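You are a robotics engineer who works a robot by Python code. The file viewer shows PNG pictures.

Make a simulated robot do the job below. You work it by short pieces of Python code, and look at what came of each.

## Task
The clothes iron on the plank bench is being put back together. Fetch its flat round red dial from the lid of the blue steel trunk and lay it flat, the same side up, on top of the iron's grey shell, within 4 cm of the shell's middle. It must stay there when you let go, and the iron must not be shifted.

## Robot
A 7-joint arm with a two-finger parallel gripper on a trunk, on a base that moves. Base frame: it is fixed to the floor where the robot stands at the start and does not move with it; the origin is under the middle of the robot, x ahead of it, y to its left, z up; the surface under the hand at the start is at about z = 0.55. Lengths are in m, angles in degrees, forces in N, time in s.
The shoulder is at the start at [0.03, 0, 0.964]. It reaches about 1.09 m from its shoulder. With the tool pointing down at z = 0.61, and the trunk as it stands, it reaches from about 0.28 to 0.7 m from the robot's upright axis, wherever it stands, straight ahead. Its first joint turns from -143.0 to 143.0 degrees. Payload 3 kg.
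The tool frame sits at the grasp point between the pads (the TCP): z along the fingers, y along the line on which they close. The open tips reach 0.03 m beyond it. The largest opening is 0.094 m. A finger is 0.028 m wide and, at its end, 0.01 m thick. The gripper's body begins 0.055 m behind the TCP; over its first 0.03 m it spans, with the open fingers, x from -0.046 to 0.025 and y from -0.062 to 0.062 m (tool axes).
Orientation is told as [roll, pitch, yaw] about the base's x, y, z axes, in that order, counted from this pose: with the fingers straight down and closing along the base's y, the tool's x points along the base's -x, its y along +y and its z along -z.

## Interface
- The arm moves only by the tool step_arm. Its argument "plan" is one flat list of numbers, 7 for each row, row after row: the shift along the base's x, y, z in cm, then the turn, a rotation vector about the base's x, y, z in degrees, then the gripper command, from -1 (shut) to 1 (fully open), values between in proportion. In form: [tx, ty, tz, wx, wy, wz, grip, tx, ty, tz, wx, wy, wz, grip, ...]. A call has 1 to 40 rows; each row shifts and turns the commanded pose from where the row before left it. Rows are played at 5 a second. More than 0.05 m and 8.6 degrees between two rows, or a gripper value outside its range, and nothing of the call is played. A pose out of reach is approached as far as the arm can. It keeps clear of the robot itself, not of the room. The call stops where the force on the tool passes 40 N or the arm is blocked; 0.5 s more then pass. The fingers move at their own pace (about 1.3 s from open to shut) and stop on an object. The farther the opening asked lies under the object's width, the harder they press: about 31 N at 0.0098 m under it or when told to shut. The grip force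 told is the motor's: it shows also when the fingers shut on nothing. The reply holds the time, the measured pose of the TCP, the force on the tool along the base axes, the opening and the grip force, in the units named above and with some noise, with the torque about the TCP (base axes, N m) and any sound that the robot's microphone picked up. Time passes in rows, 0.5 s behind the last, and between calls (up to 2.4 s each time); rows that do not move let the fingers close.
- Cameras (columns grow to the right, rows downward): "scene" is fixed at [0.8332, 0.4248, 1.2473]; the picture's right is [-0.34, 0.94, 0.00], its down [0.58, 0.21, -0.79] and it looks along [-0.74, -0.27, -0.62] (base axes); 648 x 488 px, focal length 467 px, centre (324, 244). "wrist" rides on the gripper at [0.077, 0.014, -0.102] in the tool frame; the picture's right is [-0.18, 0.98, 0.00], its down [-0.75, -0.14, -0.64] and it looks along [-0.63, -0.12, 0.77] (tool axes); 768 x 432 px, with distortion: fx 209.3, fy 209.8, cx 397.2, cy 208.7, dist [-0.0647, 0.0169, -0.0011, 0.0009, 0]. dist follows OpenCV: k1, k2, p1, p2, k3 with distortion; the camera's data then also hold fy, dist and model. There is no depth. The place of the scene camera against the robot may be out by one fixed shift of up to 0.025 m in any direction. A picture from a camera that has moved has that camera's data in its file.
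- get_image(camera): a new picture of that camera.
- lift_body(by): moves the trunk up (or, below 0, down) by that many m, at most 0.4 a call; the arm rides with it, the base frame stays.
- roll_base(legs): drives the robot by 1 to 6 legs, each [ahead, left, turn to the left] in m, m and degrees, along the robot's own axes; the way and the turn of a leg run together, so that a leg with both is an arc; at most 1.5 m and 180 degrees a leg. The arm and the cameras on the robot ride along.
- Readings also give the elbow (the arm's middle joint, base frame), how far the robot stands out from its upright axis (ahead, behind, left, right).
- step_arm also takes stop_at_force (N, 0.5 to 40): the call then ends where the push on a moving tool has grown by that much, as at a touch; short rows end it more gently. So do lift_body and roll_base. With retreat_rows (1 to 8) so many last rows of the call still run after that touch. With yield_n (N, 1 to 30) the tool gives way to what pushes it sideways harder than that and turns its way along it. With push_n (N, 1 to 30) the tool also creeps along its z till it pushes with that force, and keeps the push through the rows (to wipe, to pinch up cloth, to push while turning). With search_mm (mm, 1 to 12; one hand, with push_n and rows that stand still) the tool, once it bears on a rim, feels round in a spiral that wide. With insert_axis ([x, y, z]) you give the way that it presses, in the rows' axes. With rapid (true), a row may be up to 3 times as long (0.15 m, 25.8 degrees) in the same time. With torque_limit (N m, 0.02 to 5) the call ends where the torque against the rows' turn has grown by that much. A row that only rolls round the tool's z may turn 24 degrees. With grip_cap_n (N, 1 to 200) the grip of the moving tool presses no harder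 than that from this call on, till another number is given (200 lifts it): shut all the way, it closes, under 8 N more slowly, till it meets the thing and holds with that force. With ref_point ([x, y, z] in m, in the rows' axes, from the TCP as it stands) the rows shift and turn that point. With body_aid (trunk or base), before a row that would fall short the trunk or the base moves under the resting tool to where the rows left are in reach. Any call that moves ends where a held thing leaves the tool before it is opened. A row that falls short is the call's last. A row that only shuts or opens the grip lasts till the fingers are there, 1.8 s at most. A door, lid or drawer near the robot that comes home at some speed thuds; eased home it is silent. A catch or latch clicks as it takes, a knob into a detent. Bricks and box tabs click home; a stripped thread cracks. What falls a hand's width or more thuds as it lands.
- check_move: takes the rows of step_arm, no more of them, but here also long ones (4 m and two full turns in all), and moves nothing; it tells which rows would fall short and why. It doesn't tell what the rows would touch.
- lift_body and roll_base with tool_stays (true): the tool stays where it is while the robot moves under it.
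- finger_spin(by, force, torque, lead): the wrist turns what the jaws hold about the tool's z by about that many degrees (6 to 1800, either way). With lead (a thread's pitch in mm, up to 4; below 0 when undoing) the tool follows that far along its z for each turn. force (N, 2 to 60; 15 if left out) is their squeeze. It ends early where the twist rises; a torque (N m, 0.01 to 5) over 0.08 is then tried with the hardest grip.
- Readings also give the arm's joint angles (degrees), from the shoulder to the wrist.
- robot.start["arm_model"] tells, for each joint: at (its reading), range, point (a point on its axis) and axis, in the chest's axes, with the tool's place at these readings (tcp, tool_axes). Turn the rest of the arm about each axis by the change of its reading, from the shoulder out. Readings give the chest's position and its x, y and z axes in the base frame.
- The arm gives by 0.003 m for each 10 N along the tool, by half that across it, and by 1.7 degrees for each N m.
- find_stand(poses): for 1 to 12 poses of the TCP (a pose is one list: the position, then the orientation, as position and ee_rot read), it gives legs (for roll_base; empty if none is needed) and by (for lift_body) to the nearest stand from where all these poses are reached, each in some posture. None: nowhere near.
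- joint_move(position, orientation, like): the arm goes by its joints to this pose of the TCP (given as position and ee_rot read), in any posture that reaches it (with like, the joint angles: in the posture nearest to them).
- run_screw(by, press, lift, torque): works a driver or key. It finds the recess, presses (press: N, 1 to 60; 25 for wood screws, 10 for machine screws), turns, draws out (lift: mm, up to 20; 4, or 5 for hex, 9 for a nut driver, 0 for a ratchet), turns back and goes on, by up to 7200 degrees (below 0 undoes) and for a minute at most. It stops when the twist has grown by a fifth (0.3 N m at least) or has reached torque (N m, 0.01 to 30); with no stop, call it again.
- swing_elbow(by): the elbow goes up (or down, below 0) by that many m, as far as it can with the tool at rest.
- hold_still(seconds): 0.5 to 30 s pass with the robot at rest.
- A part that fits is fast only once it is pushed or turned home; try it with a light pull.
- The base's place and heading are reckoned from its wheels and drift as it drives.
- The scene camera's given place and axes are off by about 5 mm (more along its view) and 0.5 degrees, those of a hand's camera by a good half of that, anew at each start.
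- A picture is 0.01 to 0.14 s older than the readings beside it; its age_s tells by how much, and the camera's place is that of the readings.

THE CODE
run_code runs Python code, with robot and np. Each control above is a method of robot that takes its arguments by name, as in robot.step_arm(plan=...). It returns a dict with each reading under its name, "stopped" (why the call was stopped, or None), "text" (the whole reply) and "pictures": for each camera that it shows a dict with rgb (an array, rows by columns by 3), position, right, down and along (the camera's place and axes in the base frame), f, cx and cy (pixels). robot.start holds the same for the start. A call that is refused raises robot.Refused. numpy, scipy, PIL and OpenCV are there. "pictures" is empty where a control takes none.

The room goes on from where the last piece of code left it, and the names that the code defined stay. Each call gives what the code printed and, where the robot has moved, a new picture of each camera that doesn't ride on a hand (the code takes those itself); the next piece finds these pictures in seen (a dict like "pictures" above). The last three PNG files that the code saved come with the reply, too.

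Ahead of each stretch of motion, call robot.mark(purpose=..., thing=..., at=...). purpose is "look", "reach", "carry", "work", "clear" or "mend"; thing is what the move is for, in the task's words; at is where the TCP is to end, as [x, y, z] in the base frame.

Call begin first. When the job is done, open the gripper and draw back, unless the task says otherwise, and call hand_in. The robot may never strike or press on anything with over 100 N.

Request:
begin()

```text
The code runs in /workdir/runs/start0.
t: 0.0
position: [0.4773, 0.2064, 0.9257]
ee_rot: [0.0, 0.1, 0.0]
force: [0.5, -0.1, 0.1]
wrist_torque: [-0.02, -0.02, -0.01]
opening: 0.0939
gripper_force: 0.0
joint angles: [-22.3, 12.3, -3.3, 25.5, 8.1, 13.7, 20.2]
elbow: [0.3515, 0.1596, 1.3451]
trunk travel left (down, up): [-0.056, 0.334]
robot x, y, heading: [0.0015, -0.0009, -0.1]
stands out: [0.539, 0.282, 0.269, 0.253]
chest position: [0.0034, 0.0025, 1.0479]
chest axes: [[1.0, 0.0, -0.0021], [0.0, 1.0, -0.002], [0.0021, 0.002, 1.0]]
at 0 s; pictures: scene
```

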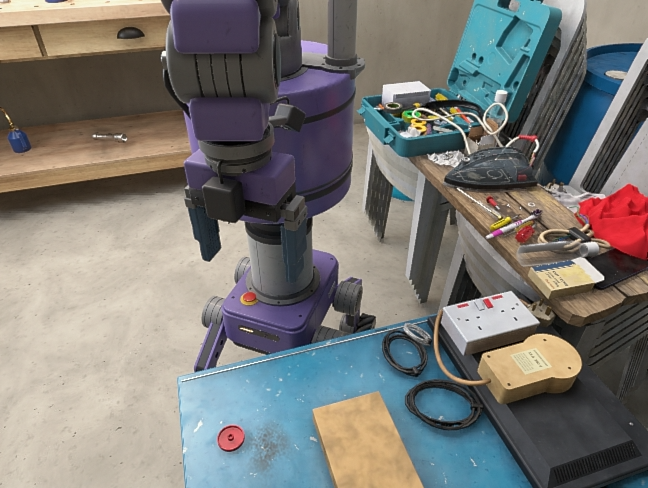

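```python
from PIL import Image
import cv2
print({k:v for k,v in robot.start.items() if k not in ('pictures',)})
s=robot.get_image(camera='scene'); w=robot.get_image(camera='wrist')
print(s.keys())
S=s['pictures']['scene']; W=w['pictures']['wrist']
for P in (S,W): print({k:v for k,v in P.items() if k!='rgb'})
Image.fromarray(S['rgb']).resize((1296,976),Image.LANCZOS).save('s.png')
Image.fromarray(W['rgb']).resize((1536,864),Image.LANCZOS).save('w.png')
Image.fromarray(S['rgb'][110:250,420:600]).resize((1260,980),Image.LANCZOS).save('iron.png')
```

```text
{'stopped': None, 'text': 't: 0.0\nposition: [0.4773, 0.2064, 0.9257]\nee_rot: [0.0, 0.1, 0.0]\nforce: [0.5, -0.1, 0.1]\nwrist_torque: [-0.02, -0.02, -0.01]\nopening: 0.0939\ngripper_force: 0.0\njoint angles: [-22.3, 12.3, -3.3, 25.5, 8.1, 13.7, 20.2]\nelbow: [0.3515, 0.1596, 1.3451]\ntrunk travel left (down, up): [-0.056, 0.334]\nrobot x, y, heading: [0.0015, -0.0009, -0.1]\nstands out: [0.539, 0.282, 0.269, 0.253]\nchest position: [0.0034, 0.0025, 1.0479]\nchest axes: [[1.0, 0.0, -0.0021], [0.0, 1.0, -0.002], [0.0021, 0.002, 1.0]]', 't': 0.0, 'position': [0.4773, 0.2064, 0.9257], 'ee_rot': [0.0, 0.1, 0.0], 'force': [0.5, -0.1, 0.1], 'wrist_torque': [-0.02, -0.02, -0.01], 'opening': 0.0939, 'gripper_force': 0.0, 'joint angles': [-22.3, 12.3, -3.3, 25.5, 8.1, 13.7, 20.2], 'elbow': [0.3515, 0.1596, 1.3451], 'trunk travel left (down, up)': [-0.056, 0.334], 'robot x, y, heading': [0.0015, -0.0009, -0.1], 'stands out': [0.539, 0.282, 0.269, 0.253], 'chest position': [0.0034, 0.0025, 1.0479], 'chest axes': [[1.0, 0.0, -0.0021], [0.0, 1.0, -0.002], [0.0021, 0.002, 1.0]], 'arm_model': {'at': [-22.27, 12.32, -3.3, 25.49, 8.08, 13.7, 20.15], 'range': [[-141.0, 141.0], [-24.0, 37.0], [-36.0, 36.0], [-17.0, 37.0], [-164.0, 164.0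], [-39.0, 39.0], [-172.0, 172.0]], 'point': [[0.0279, -0.0019, -0.0841], [0.0672, 0.0139, 0.1296], [0.1413, 0.0484, 0.2387], [0.3471, 0.156, 0.2998], [0.3893, 0.1716, 0.2486], [0.4721, 0.2023, 0.0763], [0.4723, 0.2025, 0.0163]], 'axis': [[0.0021, 0.002, -1.0], [-1.1368, 2.7763, 0.0031], [1.4816, 0.608, -1.198], [-1.7608, 3.5731, -0.3642], [0.6197, 0.2288, -0.7508], [-1.0336, 2.8163, 0.0053], [0.0033, 0.0031, -1.0]], 'slides': [False, False, False, False, False, False, False], 'tcp': [0.4728, 0.2029, -0.1187], 'tool_axes': [[-1.0, 0.0, -0.0033], [0.0, 1.0, 0.0031], [0.0033, 0.0031, -1.0]]}}
dict_keys(['stopped', 'text', 'taken', 'pictures'])
{'position': array([0.8332, 0.4248, 1.2473]), 'right': array([-0.3426,  0.9395,  0.    ]), 'down': array([ 0.58  ,  0.2115, -0.7867]), 'along': array([-0.7391, -0.2695, -0.6174]), 'f': 467.2, 'cx': 324.0, 'cy': 244.0, 'age_s': 0.13}
{'position': array([0.3999, 0.2211, 1.0264]), 'right': array([ 0.186 ,  0.9825, -0.0017]), 'down': array([ 0.7528, -0.1414,  0.6428]), 'along': array([ 0.6314, -0.121 , -0.766 ]), 'f': 209.3, 'cx': 397.2, 'cy': 208.7, 'fy': 209.8, 'dist': array([-0.0647,  0.0169, -0.0011,  0.0009,  0.    ]), 'model': 'radial', 'age_s': 0.135}
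at 0 s; pictures: s.png, w.png, iron.png
```

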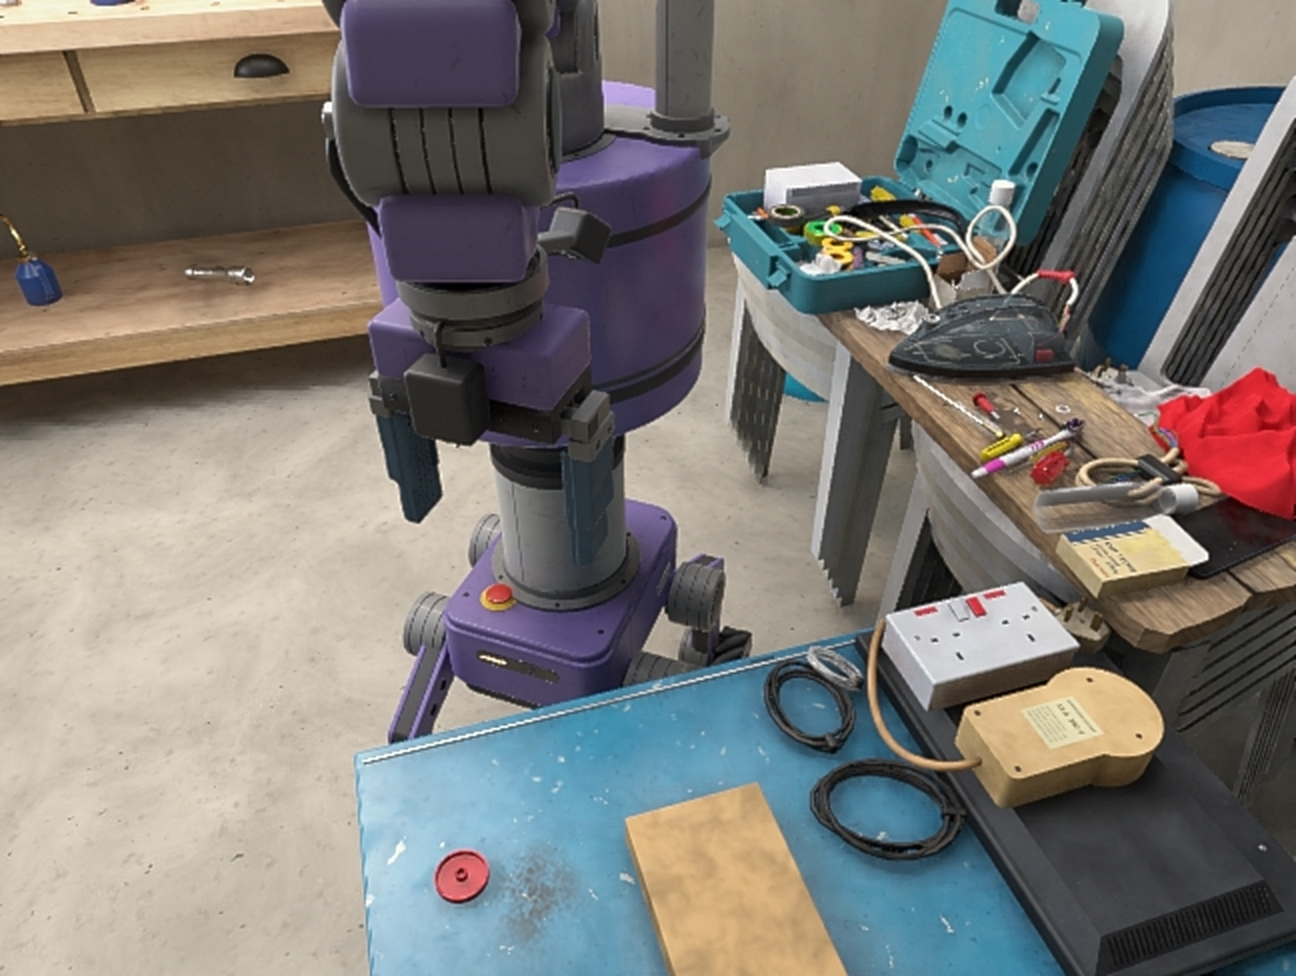

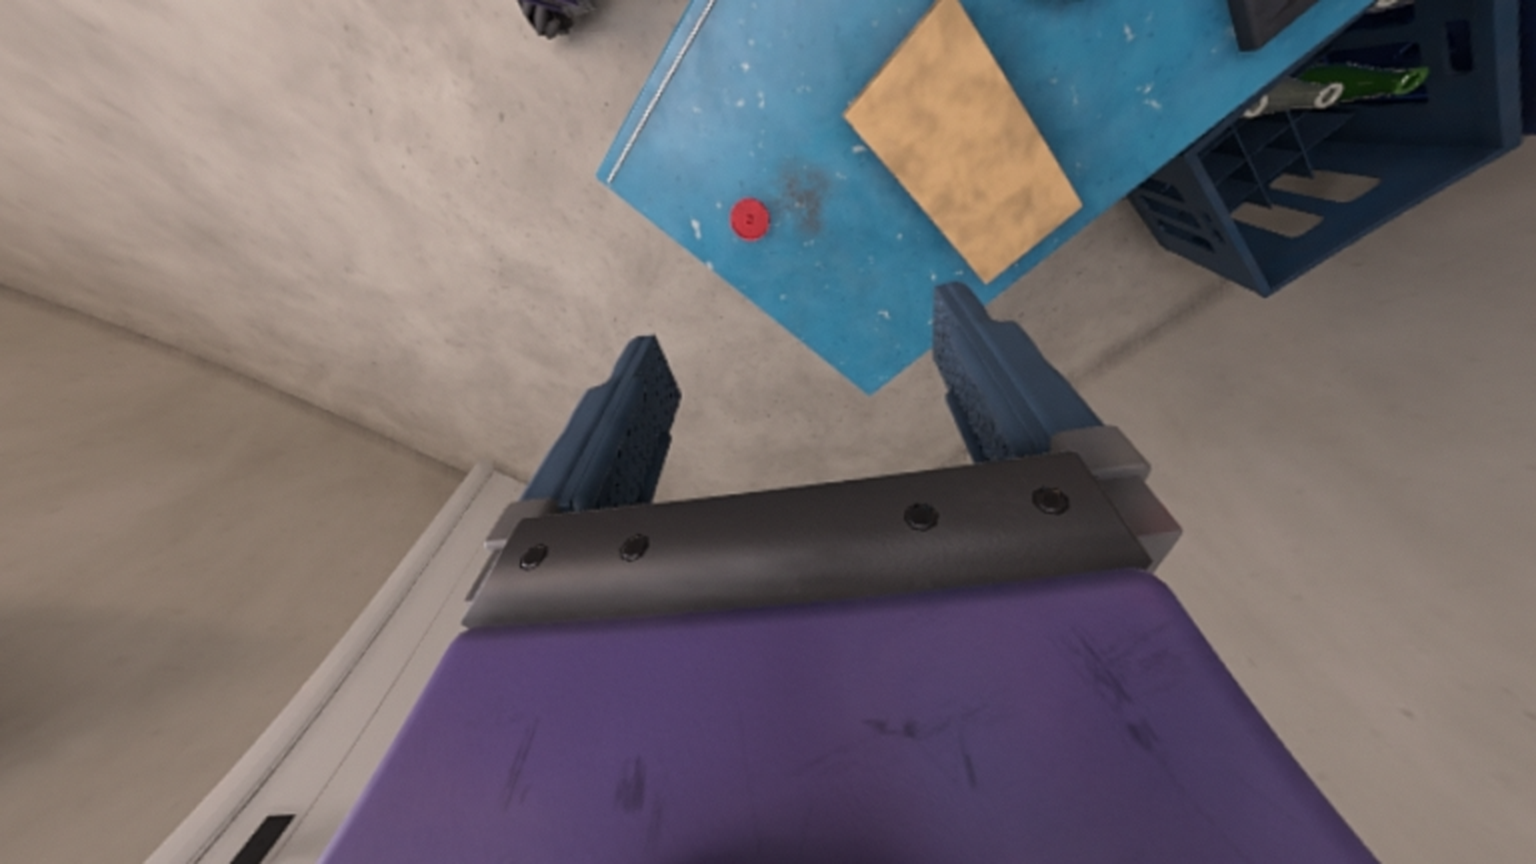

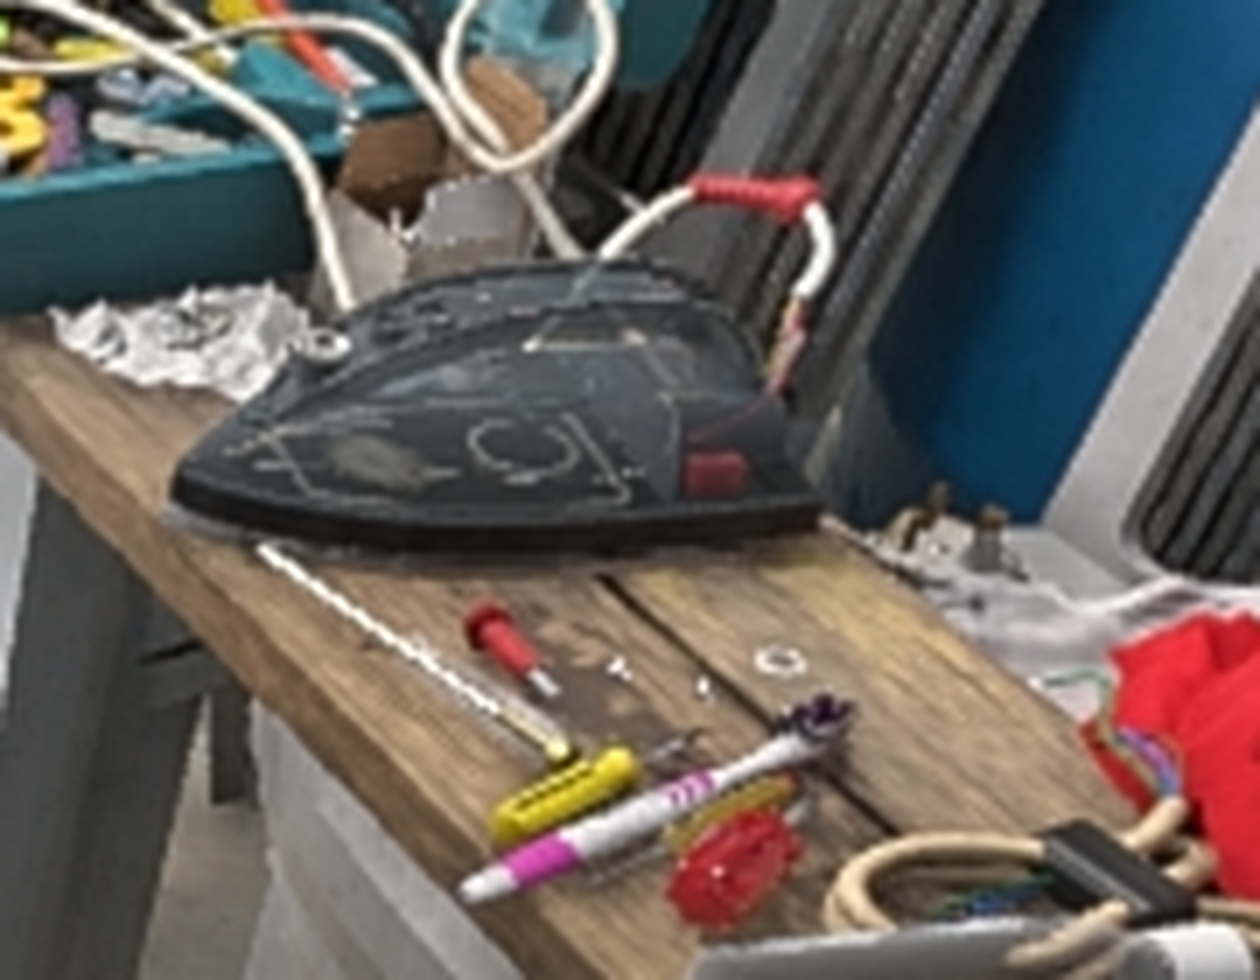

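```python
def ray(P,u,v):
    if 'dist' in P:
        K=np.array([[P['f'],0,P['cx']],[0,P['fy'],P['cy']],[0,0,1]])
        x,y=cv2.undistortPointsIter(np.array([[[u,v]]],float),K,np.array(P['dist']),None,None,(3,100,1e-9))[0,0]
    else:
        x,y=(u-P['cx'])/P['f'],(v-P['cy'])/P['f']
    d=np.array(P['along'])+x*np.array(P['right'])+y*np.array(P['down'])
    return np.array(P['position'],float),d/np.linalg.norm(d)
def proj(P,X):
    d=np.array(X,float)-P['position']
    c=np.array([d@P['right'],d@P['down'],d@P['along']])
    if 'dist' in P:
        K=np.array([[P['f'],0,P['cx']],[0,P['fy'],P['cy']],[0,0,1]])
        return cv2.projectPoints(c[None],np.zeros(3),np.zeros(3),K,np.array(P['dist']))[0][0,0]
    return np.array([P['cx']+P['f']*c[0]/c[2],P['cy']+P['f']*c[1]/c[2]])
def atz(P,u,v,z):
    o,d=ray(P,u,v); return o+d*(z-o[2])/d[2]
def tri(*obs):
    A=np.zeros((3,3));b=np.zeros(3);R=[]
    for P,u,v in obs:
        o,d=ray(P,u,v);M=np.eye(3)-np.outer(d,d);A+=M;b+=M@o;R.append((M,o))
    X=np.linalg.solve(A,b)
    return X,[float(np.linalg.norm(M@(X-o))) for M,o in R]
def crop(P,u0,v0,u1,v1,k,name,grid=10):
    im=Image.fromarray(P['rgb'][v0:v1,u0:u1]).resize(((u1-u0)*k,(v1-v0)*k),Image.BICUBIC)
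    a=np.array(im)
    if grid:
      for u in range(-(-u0//grid)*grid,u1,grid):
        x=int((u-u0+.5)*k); cv2.line(a,(x,0),(x,8),(255,255,0),1); cv2.putText(a,str(u),(x-12,22),0,.4,(255,255,0),1)
      for v in range(-(-v0//grid)*grid,v1,grid):
        y=int((v-v0+.5)*k); cv2.line(a,(0,y),(8,y),(255,255,0),1); cv2.putText(a,str(v),(10,y+4),0,.4,(255,255,0),1)
    Image.fromarray(a).save(name)
def redblob(P,u0,v0,u1,v1):
    a=P['rgb'][v0:v1,u0:u1].astype(int)
    m=((a[...,0]-a[...,2])>15)&((a[...,0]-a[...,1])>30)
    n,l,st,c=cv2.connectedComponentsWithStats(m.astype(np.uint8))
    i=1+np.argmax(st[1:,4]); 
    cs,_=cv2.findContours((l==i).astype(np.uint8),cv2.RETR_EXTERNAL,cv2.CHAIN_APPROX_NONE)
    return cs[0][:,0,:]+[u0,v0], c[i]+[u0,v0]
np.set_printoptions(precision=4,suppress=True)
cS,dS=redblob(S,200,410,260,470);cW,dW=redblob(W,350,80,400,140)
print(dS,dW,cv2.fitEllipse(cS.astype(np.float32)),cv2.fitEllipse(cW.astype(np.float32)))
print('dial',tri((S,*dS),(W,*dW)))
print('corner',tri((S,178,377),(W,298.5,88)))
print('board',tri((S,312.5,409),(W,422,58)))
print('speck',tri((S,198,426),(W,348,114)))
print('speck2',tri((S,313,439),(W,429,74.5)))
crop(S,200,410,260,470,14,'a.png');crop(W,345,80,405,140,14,'b.png')
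for z in (.6,.65,.7,.75,.8): print(z,atz(S,445,182,z),atz(S,537,185,z),atz(S,495,160,z+.05))
```

```text
[230.3545 437.3898] [374.4773 109.1571] ((230.34683227539062, 437.3892517089844), (23.91144371032715, 28.25492286682129), 55.60549545288086) ((374.4717102050781, 109.16116333007812), (18.95280647277832, 20.388513565063477), 155.73977661132812)
dial (array([0.5118, 0.1484, 0.5431]), [0.00011195089635300855, 0.00011195089635297443])
corner (array([0.4399, 0.0013, 0.5385]), [0.0001495916923406954, 0.00014959169234065174])
board (array([0.4355, 0.2594, 0.5699]), [0.0005219129293266042, 0.0005219129293265957])
speck (array([0.511 , 0.0875, 0.5398]), [1.4824446540683965e-05, 1.4824446540686012e-05])
speck2 (array([0.4681, 0.2724, 0.5406]), [0.00053280355967799, 0.0005328035596779158])
0.6 [-0.3085  0.3564  0.6   ] [-0.377   0.5899  0.6   ] [-0.3826  0.4704  0.65  ]
0.65 [-0.2203  0.3616  0.65  ] [-0.2835  0.5771  0.65  ] [-0.2808  0.4666  0.7   ]
0.7 [-0.1321  0.3669  0.7   ] [-0.19    0.5644  0.7   ] [-0.179   0.4628  0.75  ]
0.75 [-0.0439  0.3722  0.75  ] [-0.0965  0.5516  0.75  ] [-0.0772  0.459   0.8   ]
0.8 [0.0443 0.3775 0.8   ] [-0.0031  0.5389  0.8   ] [0.0245 0.4551 0.85  ]
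at 0 s; pictures: a.png, b.png
```

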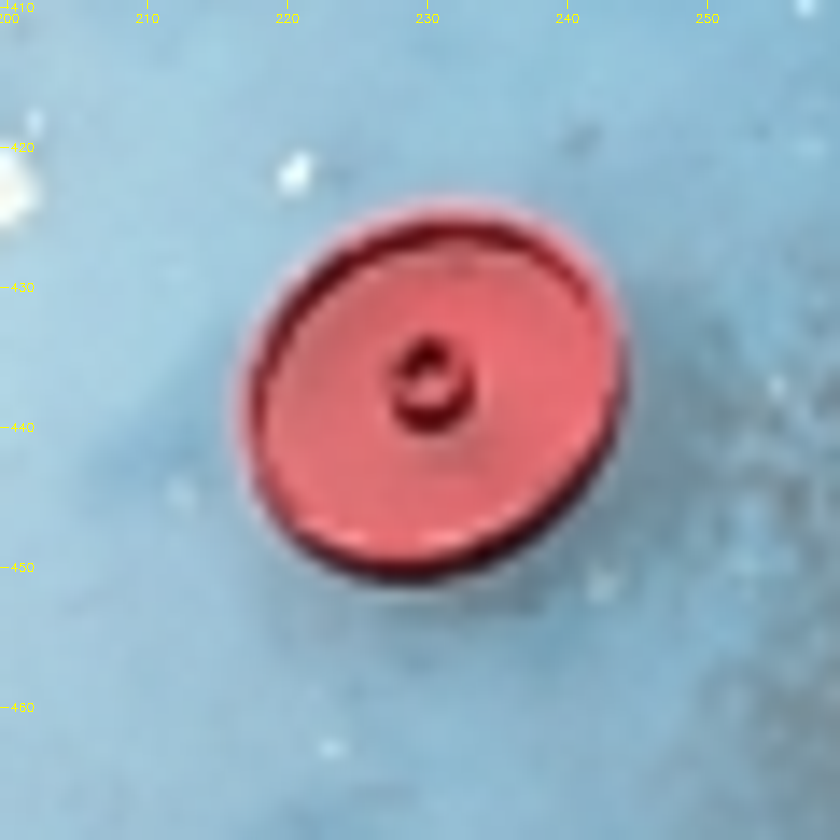

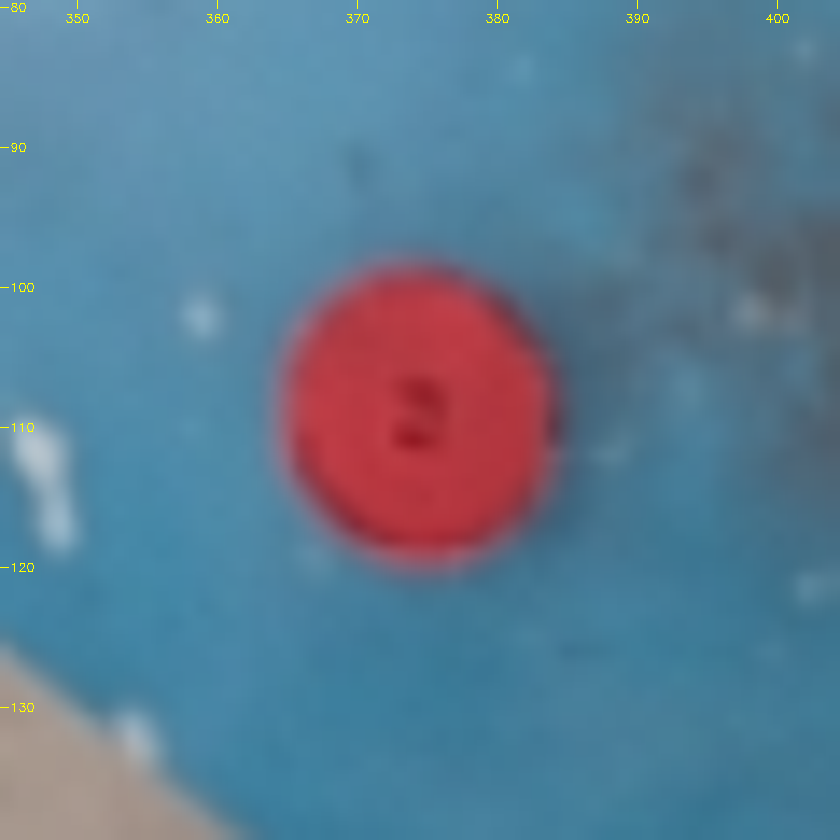

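```python
def avg(cam,n=8):
    ims=[robot.get_image(camera=cam)['pictures'][cam] for _ in range(n)]
    P=dict(ims[-1]);P['rgb']=np.mean([i['rgb'] for i in ims],0).round().astype(np.uint8)
    for k in ('position','right','down','along'): P[k]=np.mean([i[k] for i in ims],0)
    return P
S0=avg('scene',12);W0=avg('wrist',8)
crop(S0,430,120,560,200,10,'a.png')
crop(S0,340,0,648,330,4,'b.png',20)
for P,c in ((S,cS),(W,cW)):
    pts=np.array([atz(P,u,v,.543) for u,v in c]); print(cv2.fitEllipse((pts[:,:2]*1000).astype(np.float32)))
print(robot.check_move(plan=[3.45,-5.8,-35.5,0,0,0,0.5])['text'])
```

```text
((511.34503173828125, 148.0901336669922), (42.55889129638672, 43.05232620239258), 118.45726013183594)
((512.360595703125, 148.38392639160156), (41.768943786621094, 41.905216217041016), 16.802001953125)
every row is in reach
at 0 s; pictures: scene, a.png, b.png
```

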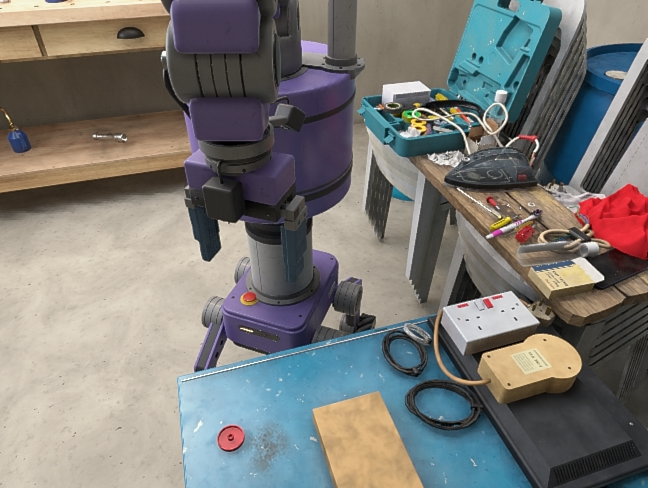

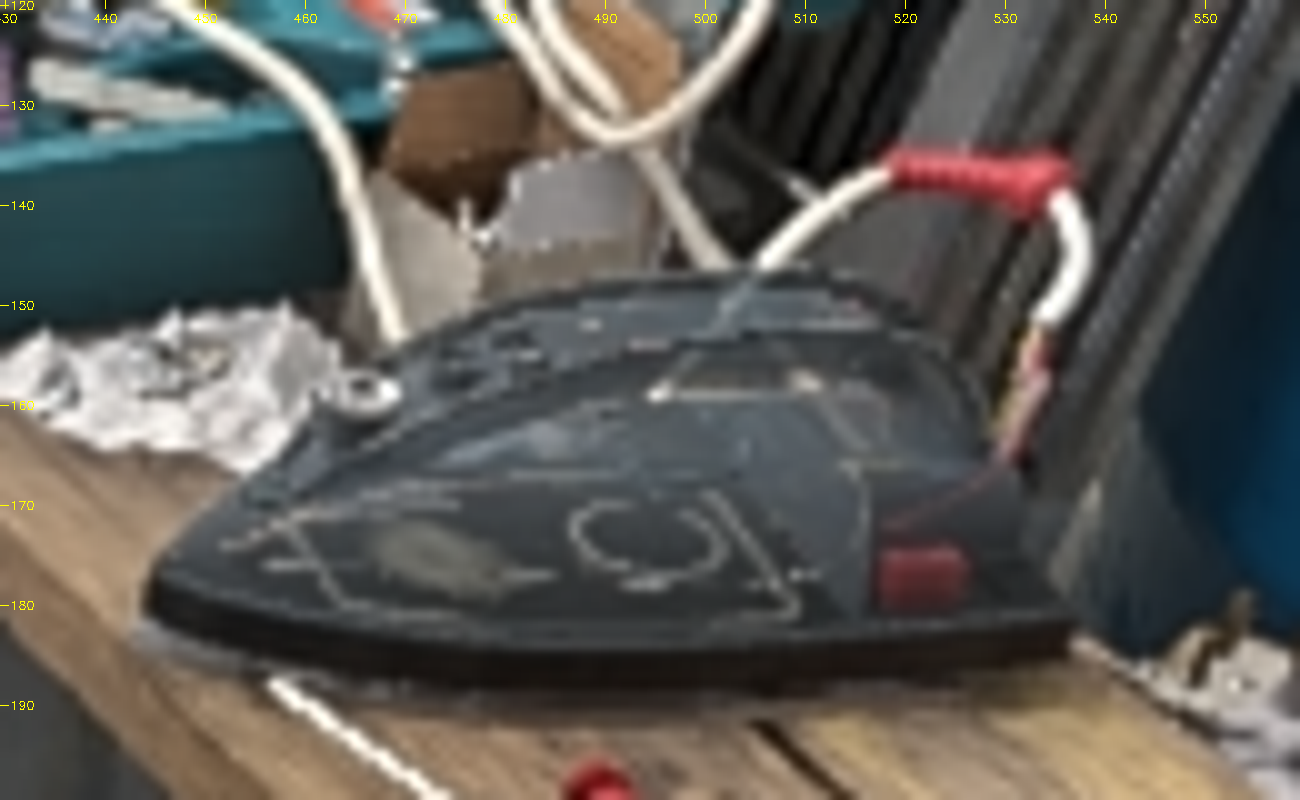

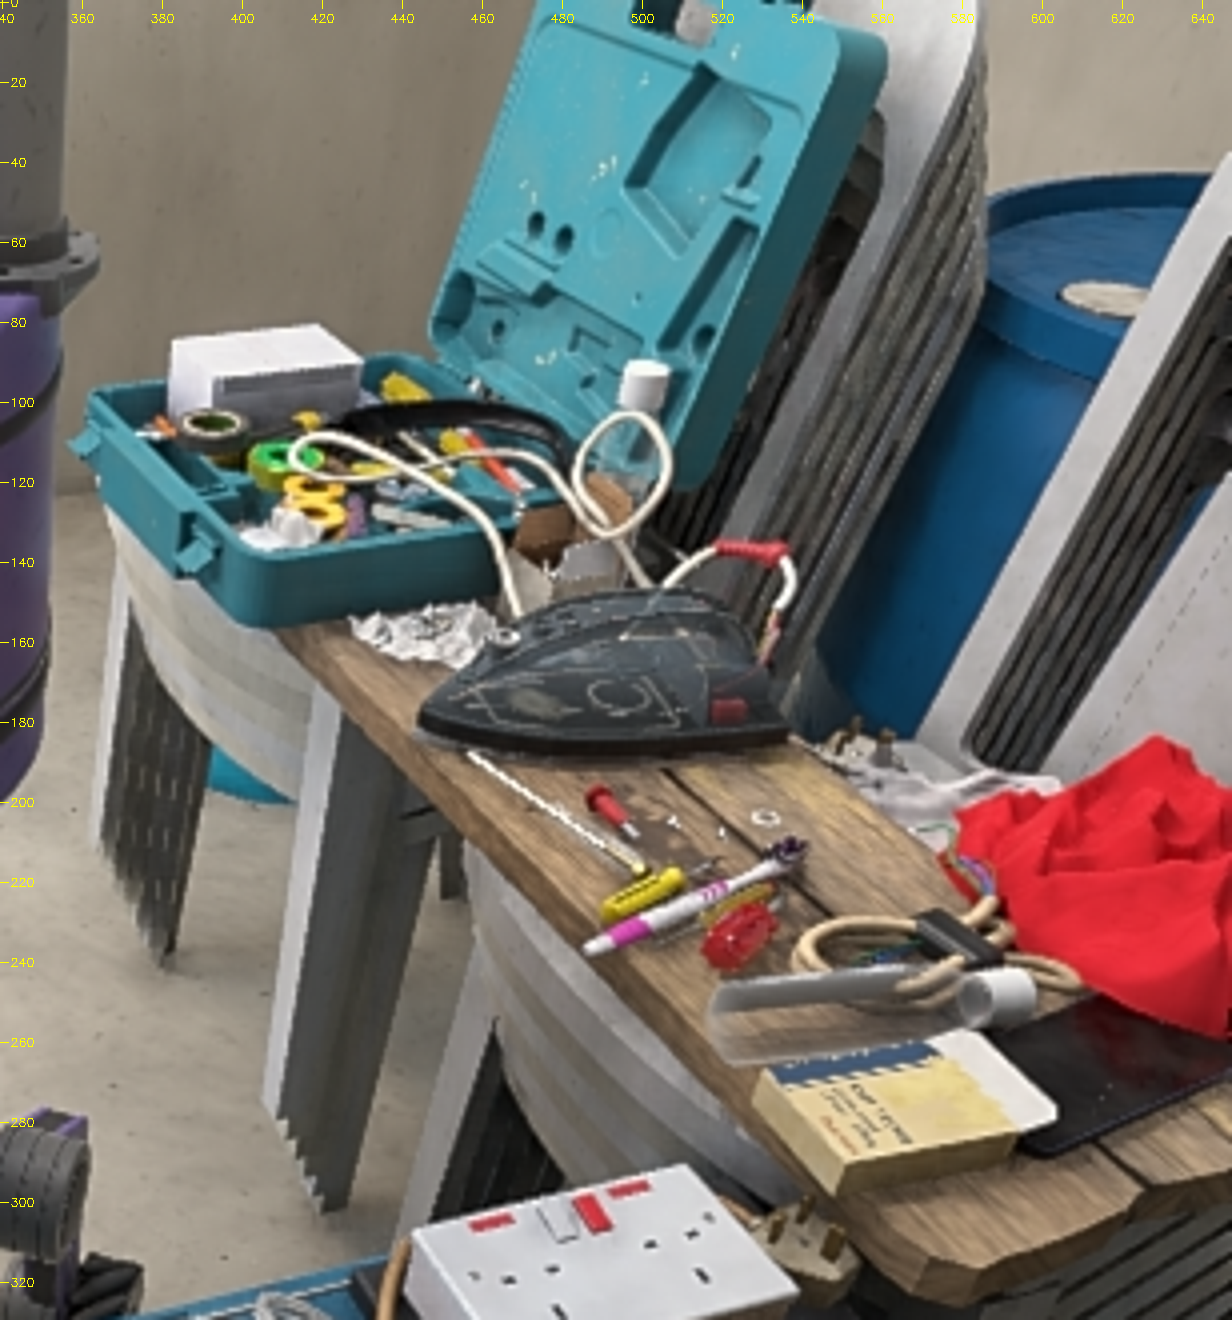

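```python
from scipy.spatial.transform import Rotation as Rot
cur={'p':np.array(robot.start['position']),'g':1.0}
def g_of(w): return 2*w/0.094-1
def rows_line(d,rv=(0,0,0),g0=None,g1=None,n=None,vmax=0.04):
    d=np.array(d,float);rv=np.array(rv,float)
    if g0 is None:g0=cur['g']
    if g1 is None:g1=g0
    if n is None:n=int(max(2,np.ceil(1.5*np.linalg.norm(d)/vmax),np.ceil(1.5*np.linalg.norm(rv)/8)))
    t=np.linspace(0,1,n+1);s=3*t**2-2*t**3
    plan=[]
    for i in range(n):
        ds=s[i+1]-s[i];plan+=list(d*100*ds)+list(rv*ds)+[g0+(g1-g0)*t[i+1]]
    return [float(x) for x in plan]
def run(plan,**k):
    r=robot.step_arm(plan=plan,**k);cur['p']=np.array(r['position']);cur['g']=plan[-1];cur['r']=r
    print(r['text']);return r
T=np.array([0.512,0.1483,0.62])
robot.mark(purpose='reach',thing='red dial',at=[0.512,0.1483,0.571])
r=run(rows_line(T-cur['p'],g1=g_of(0.068)))
W1=avg('wrist',6);S1=avg('scene',6)
Image.fromarray(W1['rgb']).resize((1536,864),Image.LANCZOS).save('w.png')
print(W1['position'],proj(W1,[0.512,0.1483,0.543]))
```

```text
t: 3.5
position: [0.5119, 0.1468, 0.6211]
ee_rot: [0.0, 0.2, -0.1]
force: [0.5, -0.1, -0.7]
wrist_torque: [0.04, -0.01, 0.01]
opening: 0.068
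gripper_force: 0.1
joint angles: [-13.9, 26.8, -2.8, 21.2, 3.7, 5.0, 16.0]
elbow: [0.4604, 0.1324, 1.0769]
joints allow a turn about the tool's z of: [150.0, -190.0]
trunk travel left (down, up): [-0.056, 0.334]
robot x, y, heading: [0.0015, -0.0009, -0.1]
stands out: [0.569, 0.282, 0.254, 0.253]
chest position: [0.0039, 0.0022, 1.0479]
chest axes: [[1.0, 0.0, -0.0027], [0.0, 1.0, -0.0017], [0.0027, 0.0017, 1.0]]
[0.4352 0.1612 0.723 ] [399.4136 146.7065]
at 4 s; pictures: scene, w.png
```

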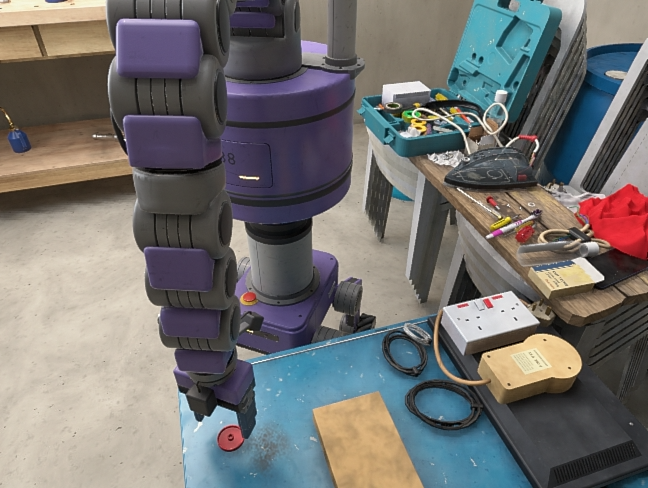

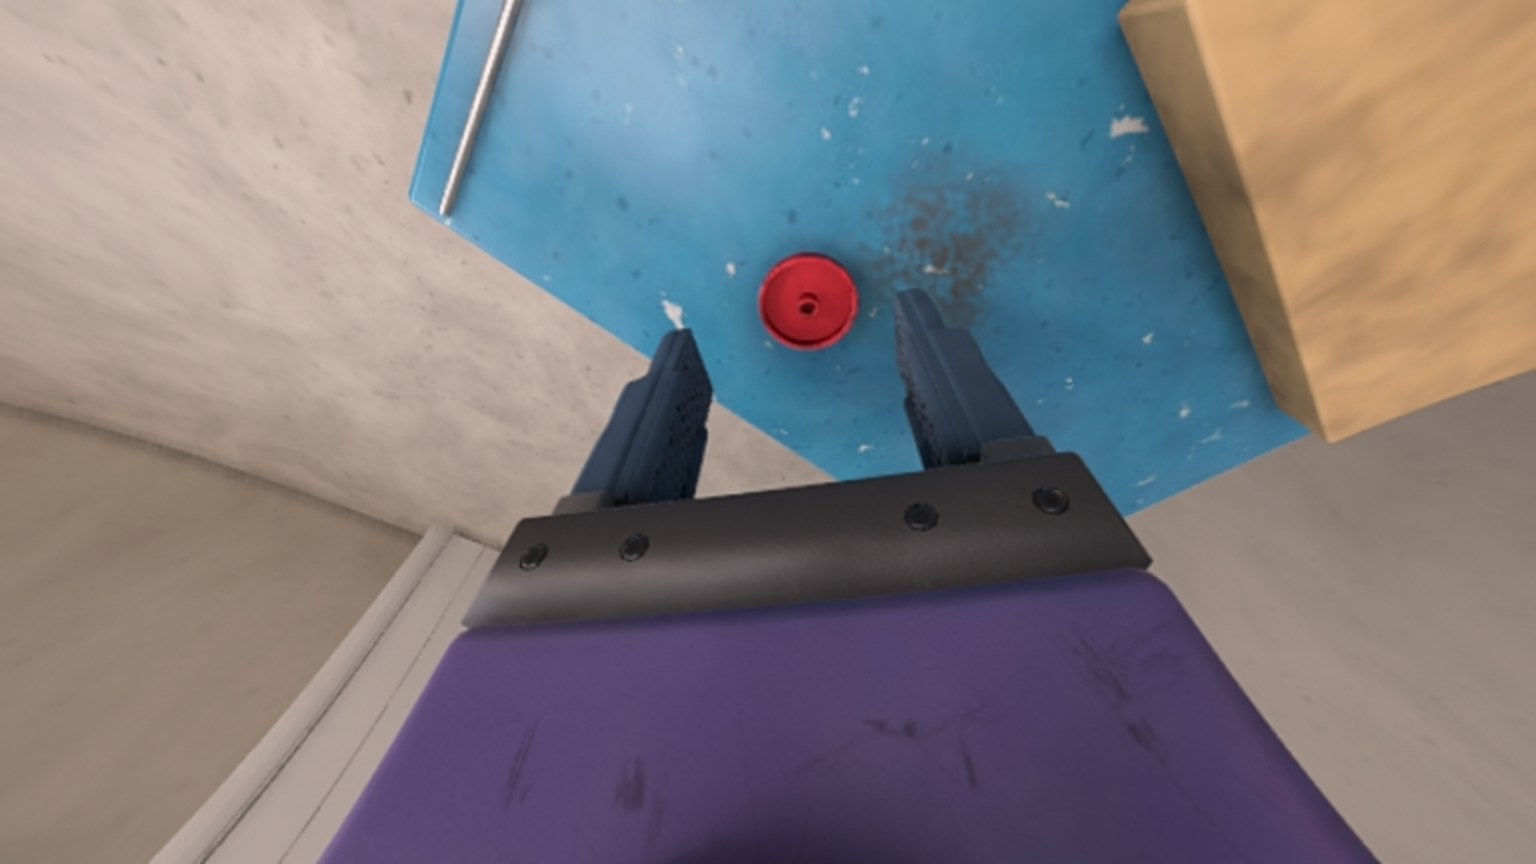

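```python
def whiteblob(P,u,v,r=6):
    u,v=int(round(u)),int(round(v))
    a=P['rgb'][v-r:v+r+1,u-r:u+r+1,0].astype(float)
    a=np.clip(a-np.median(a)-0.25*(a.max()-np.median(a)),0,None)
    yy,xx=np.mgrid[-r:r+1,-r:r+1]
    return u+(a*xx).sum()/a.sum(), v+(a*yy).sum()/a.sum()
c1,d1=redblob(W1,370,115,440,185);c0,d0=redblob(W0,350,80,400,140)
print(d1,cv2.fitEllipse(c1.astype(np.float32)))
print('dial',tri((W0,*d0),(W1,*d1)),tri((S0,*dS),(W1,*d1)))
for nm,a,b,c in (('sp1',(348,114),(336,157),(198,426)),('sp2',(429,74.5),(564,62),(313,439)),('sp3',(359,102),(365,134),(220.5,422))):
    a=whiteblob(W0,*a,5);b=whiteblob(W1,*b,10);c=whiteblob(S0,*c,6)
    print(nm,a,b,tri((W0,*a),(W1,*b)),tri((S0,*c),(W1,*b)))
print('corner',tri((W0,298.5,88),(W1,204.5,99.5)),tri((S0,178,377),(W1,204.5,99.5)))
crop(W1,320,110,490,240,8,'a.png')
p=cur['p']
for sy in (-1,1):
    for sx in (-1,1):
        print(sy,sx,proj(W1,p+[sx*0.014,sy*0.034,-0.03]),proj(W1,p+[sx*0.014,sy*0.044,-0.03]))
crop(S1,170,340,290,470,8,'b.png')
```

```text
[403.6463 150.3817] ((403.646484375, 150.3837127685547), (47.436092376708984, 49.08231735229492), 87.525146484375)
dial (array([0.5065, 0.1522, 0.565 ]), [0.0004526647718759783, 0.00045266477187593294]) (array([0.5141, 0.1511, 0.5484]), [0.0007090792578905268, 0.0007090792578905359])
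sp1 (np.float64(347.62419562419564), np.float64(113.04332904332904)) (np.float64(336.42767606795314), np.float64(156.2869866402771)) (array([0.5073, 0.0904, 0.5487]), [0.0007367267823799764, 0.0007367267823798663]) (array([0.5111, 0.0877, 0.5405]), [5.3198842059228045e-05, 5.3198842059234794e-05])
sp2 (np.float64(431.90813435855927), np.float64(71.01335491703763)) (np.float64(562.3445094590229), np.float64(62.78034246329469)) (array([0.4662, 0.2777, 0.5425]), [0.003109531251277309, 0.0031095312512771697]) (array([0.469 , 0.2741, 0.5469]), [0.0008096334147618797, 0.0008096334147618629])
sp3 (np.float64(359.7987654320988), np.float64(102.88395061728394)) (np.float64(364.9012835472579), np.float64(133.83220536756127)) (array([0.4913, 0.1231, 0.5534]), [0.0001677233953962638, 0.00016772339539628445]) (array([0.4949, 0.122 , 0.541 ]), [0.0015675284445531919, 0.0015675284445532277])
corner (array([0.4397, 0.0067, 0.5504]), [0.000831834065815962, 0.0008318340658159942]) (array([0.4413, 0.0022, 0.5432]), [0.0016727599913253703, 0.0016727599913252589])
-1 -1 [346.6765 165.2418] [333.3979 167.6748]
-1 1 [358.5599 196.6732] [346.5298 198.5662]
1 -1 [444.0858 148.1735] [459.2356 145.6392]
1 1 [445.9027 183.1216] [459.3953 181.0576]
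at 4 s; pictures: a.png, b.png
```

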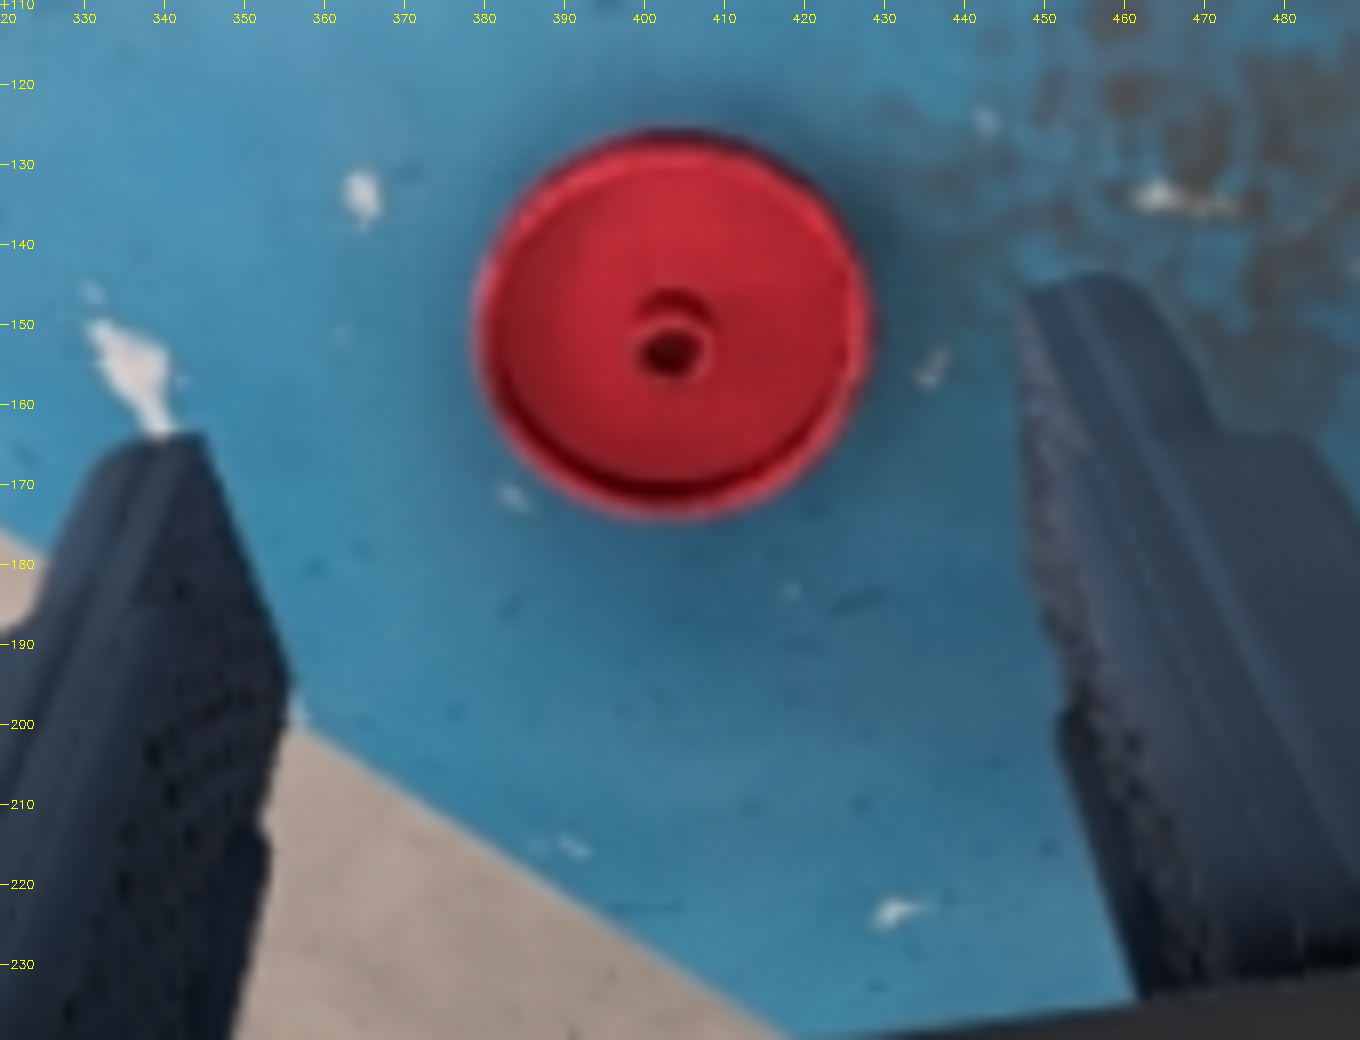

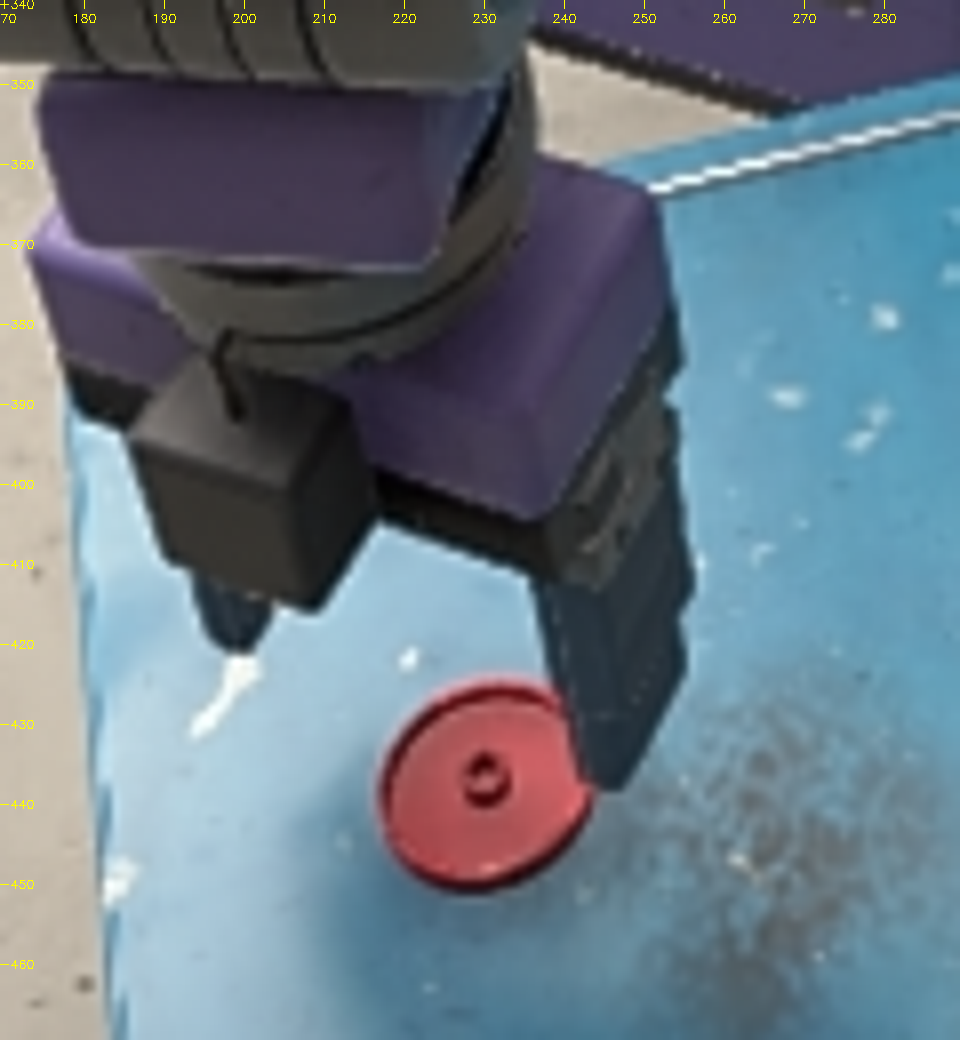

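```python
def projN(P,X):
    d=np.asarray(X,float).reshape(-1,3)-P['position']
    x=d@P['right']/(d@P['along']);y=d@P['down']/(d@P['along'])
    if 'dist' in P:
        k1,k2,p1,p2,k3=P['dist'];r2=x*x+y*y;k=1+k1*r2+k2*r2*r2
        xd=x*k+2*p1*x*y+p2*(r2+2*x*x);yd=y*k+p1*(r2+2*y*y)+2*p2*x*y
        return np.c_[P['cx']+P['f']*xd,P['cy']+P['fy']*yd]
    return np.c_[P['cx']+P['f']*x,P['cy']+P['f']*y]
def ortho(P,z,x0,x1,y0,y1,res=0.001):
    xs=np.arange(x0,x1,res);ys=np.arange(y0,y1,res)
    X,Y=np.meshgrid(xs,ys,indexing='ij')
    uv=projN(P,np.c_[X.ravel(),Y.ravel(),np.full(X.size,z)]).reshape(*X.shape,2).astype(np.float32)
    return cv2.remap(P['rgb'],uv[...,0],uv[...,1],cv2.INTER_CUBIC)
os_=[ortho(P,.545,.3,.75,-.02,.4,0.0008) for P in (S0,W0,W1)]
Image.fromarray(np.hstack(os_)).save('a.png')
```

```text
at 4 s; pictures: a.png
```

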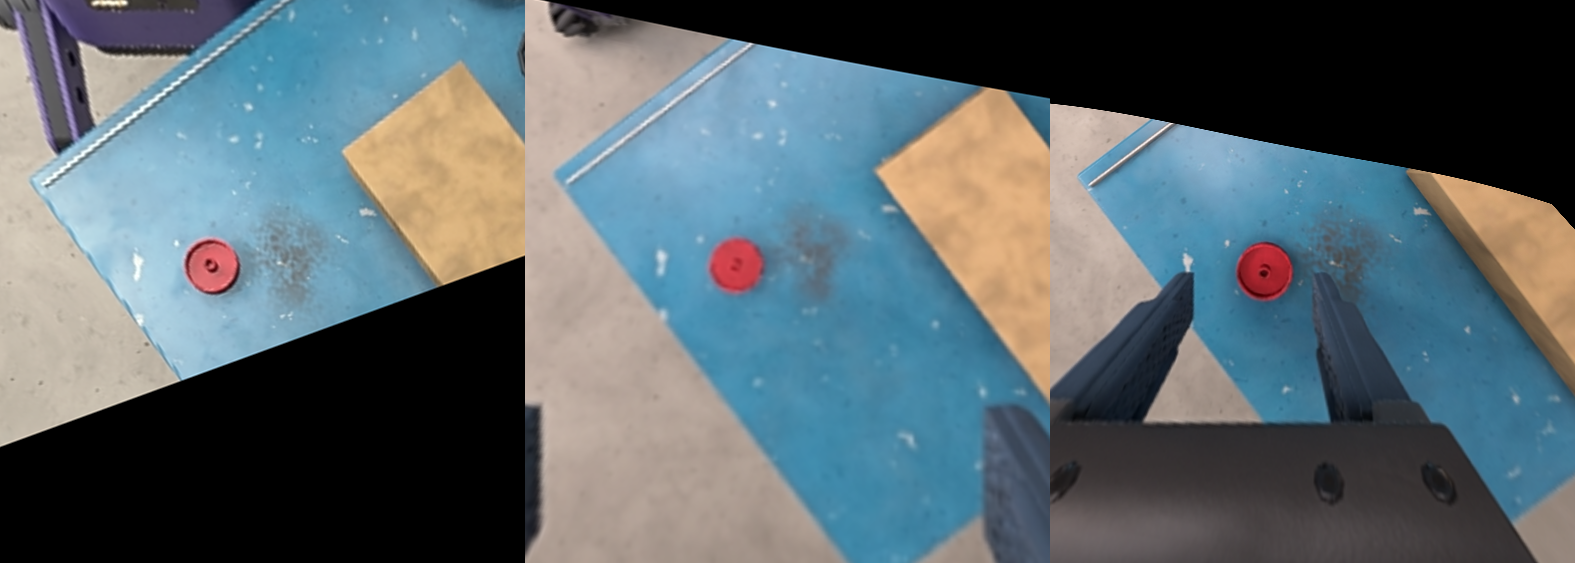

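```python
from scipy.optimize import least_squares
res=0.0008
def hp(o,b):
    g=o[...,0].astype(np.float32);return cv2.GaussianBlur(g,(0,0),b)-cv2.GaussianBlur(g,(0,0),8)
H=[hp(os_[0],2),hp(os_[1],1),hp(os_[2],2.3)]
feat=[(137,262),(177,243),(235,191),(251,174),(371,212),(343,242),(278,262),(237,390),(418,329),(465,398),(500,428),(464,472),(248,184)]
def match(a,b,x,y,r=11,s=18):
    t=a[y-r:y+r+1,x-r:x+r+1];x0=max(0,x-r-s);y0=max(0,y-r-s);I=b[y0:y+r+s+1,x0:x+r+s+1]
    m=cv2.matchTemplate(I,t,cv2.TM_CCOEFF_NORMED);_,mx,_,(i,j)=cv2.minMaxLoc(m)
    if not(0<i<m.shape[1]-1 and 0<j<m.shape[0]-1):return None
    di=.5*(m[j,i-1]-m[j,i+1])/(m[j,i-1]-2*m[j,i]+m[j,i+1]);dj=.5*(m[j-1,i]-m[j+1,i])/(m[j-1,i]-2*m[j,i]+m[j+1,i])
    return x0+r+i+di,y0+r+j+dj,mx
o2w=lambda x,y:[.3+y*res,-.02+x*res,.545]
tracks=[]
for x,y in feat:
    t={'W1':projN(W1,o2w(x,y))[0]}
    for nm,P,h in (('S0',S0,H[0]),('W0',W0,H[1])):
        m=match(H[2],h,x,y)
        if m and m[2]>.75 and not(nm=='S0' and y>300): t[nm]=projN(P,o2w(*m[:2]))[0]
        print((x,y),nm,m and np.round([m[0]-x,m[1]-y,m[2]],2),end=' | ')
    print()
    if len(t)>1:tracks.append(t)
for x,y in [(247,104),(235,135),(258,137),(304,132)]:
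    m=match(H[1],H[0],x,y);print(m)
    if m and m[2]>.7: tracks.append({'W0':projN(W0,o2w(x,y))[0],'S0':projN(S0,o2w(*m[:2]))[0]})
cams={'S0':S0,'W0':W0,'W1':W1}
def adj(P,q):
    R=np.array([P['right'],P['down'],P['along']]).T
    U,_,V=np.linalg.svd(R);R=U@V
    Q=dict(P);Q['position']=P['position']+R@q[:3];R2=R@Rot.from_rotvec(q[3:6]).as_matrix()
    Q['right'],Q['down'],Q['along']=R2.T;return Q
p1=cur['p'].copy()
def f(x):
    qs,qw,z=x[:6],x[6:12],x[12];pts=x[13:].reshape(-1,2)
    C={k:adj(P,qs if k[0]=='S' else qw) for k,P in cams.items()}
    r=[qs[:3]/.015,qs[3:]/np.radians(.5),qw[:3]/.003,qw[3:]/np.radians(.3)]
    for t,p in zip(tracks,pts):
        for k,uv in t.items(): r.append((projN(C[k],[*p,z])[0]-uv)/.4)
    return np.concatenate(r)
x0=np.r_[np.zeros(12),.545,np.concatenate([atz(cams[list(t)[0]],*t[list(t)[0]],.545)[:2] for t in tracks])]
sol=least_squares(f,x0,loss='soft_l1');x=sol.x
sd=np.sqrt(np.diag(np.linalg.inv(sol.jac.T@sol.jac)))
print(x[:13],sd[:13],np.abs(sol.fun).max(),sol.cost)
qs,qw=x[:6],x[6:12]
print('dial',tri((adj(S0,qs),*dS),(adj(W1,qw),*d1),(adj(W0,qw),*d0)))
print('hub top',tri((adj(S0,qs),230.3,436.2),(adj(W1,qw),403.2,153.5)))
```

```text
(137, 262) S0 [0.53 0.11 0.94] | (137, 262) W0 [-0.98 -4.91  0.95] | 
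(177, 243) S0 [ -3.64 -17.31   0.58] | (177, 243) W0 [-2.26 -4.03  0.98] | 
(235, 191) S0 [-1.89  1.76  0.79] | (235, 191) W0 [-3.16 -2.02  0.97] | 
(251, 174) S0 [-2.6   1.21  0.83] | (251, 174) W0 [-3.65 -1.9   0.94] | 
(371, 212) S0 [-3.77  0.71  0.98] | (371, 212) W0 [-7.92 -2.48  0.93] | 
(343, 242) S0 [-2.97  0.72  0.98] | (343, 242) W0 [-6.41 -3.62  0.97] | 
(278, 262) S0 [-3.31  0.04  0.84] | (278, 262) W0 [-4.32 -4.19  0.91] | 
(237, 390) S0 [-6.87 -1.95  0.2 ] | (237, 390) W0 [-3.38 -7.34  0.98] | 
(418, 329) S0 None | (418, 329) W0 [-7.13 -5.38  0.99] | 
(465, 398) S0 None | (465, 398) W0 [-8.3  -6.6   0.99] | 
(500, 428) S0 None | (500, 428) W0 [-14.87 -13.22   0.59] | 
(464, 472) S0 None | (464, 472) W0 [-9.86 -7.71  0.9 ] | 
(248, 184) S0 [-2.68  1.21  0.79] | (248, 184) W0 [-3.36 -2.    0.95] | 
(np.float32(259.91214), np.float32(87.75806), 0.9686569571495056)
(np.float32(236.24702), np.float32(138.4693), 0.974118709564209)
(np.float32(259.428), np.float32(140.36053), 0.9761624336242676)
(np.float32(305.921), np.float32(135.57831), 0.9256861805915833)
[ 0.0004  0.0006  0.0175 -0.0011 -0.0015  0.0006  0.0002  0.0004 -0.
 -0.0045  0.0057  0.0024  0.5537] [0.0064 0.0064 0.0052 0.0072 0.007  0.0059 0.003  0.003  0.003  0.0012
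 0.0031 0.0046 0.0031] 18.40946120010578 34.16572801806762
dial (array([0.5117, 0.1531, 0.5566]), [0.0001348383604854657, 0.00014803640675612584, 8.073904809441239e-05])
hub top (array([0.5121, 0.1531, 0.5609]), [0.0005271267464995973, 0.0005271267464996056])
at 4 s; pictures: none, as the robot has not moved
```

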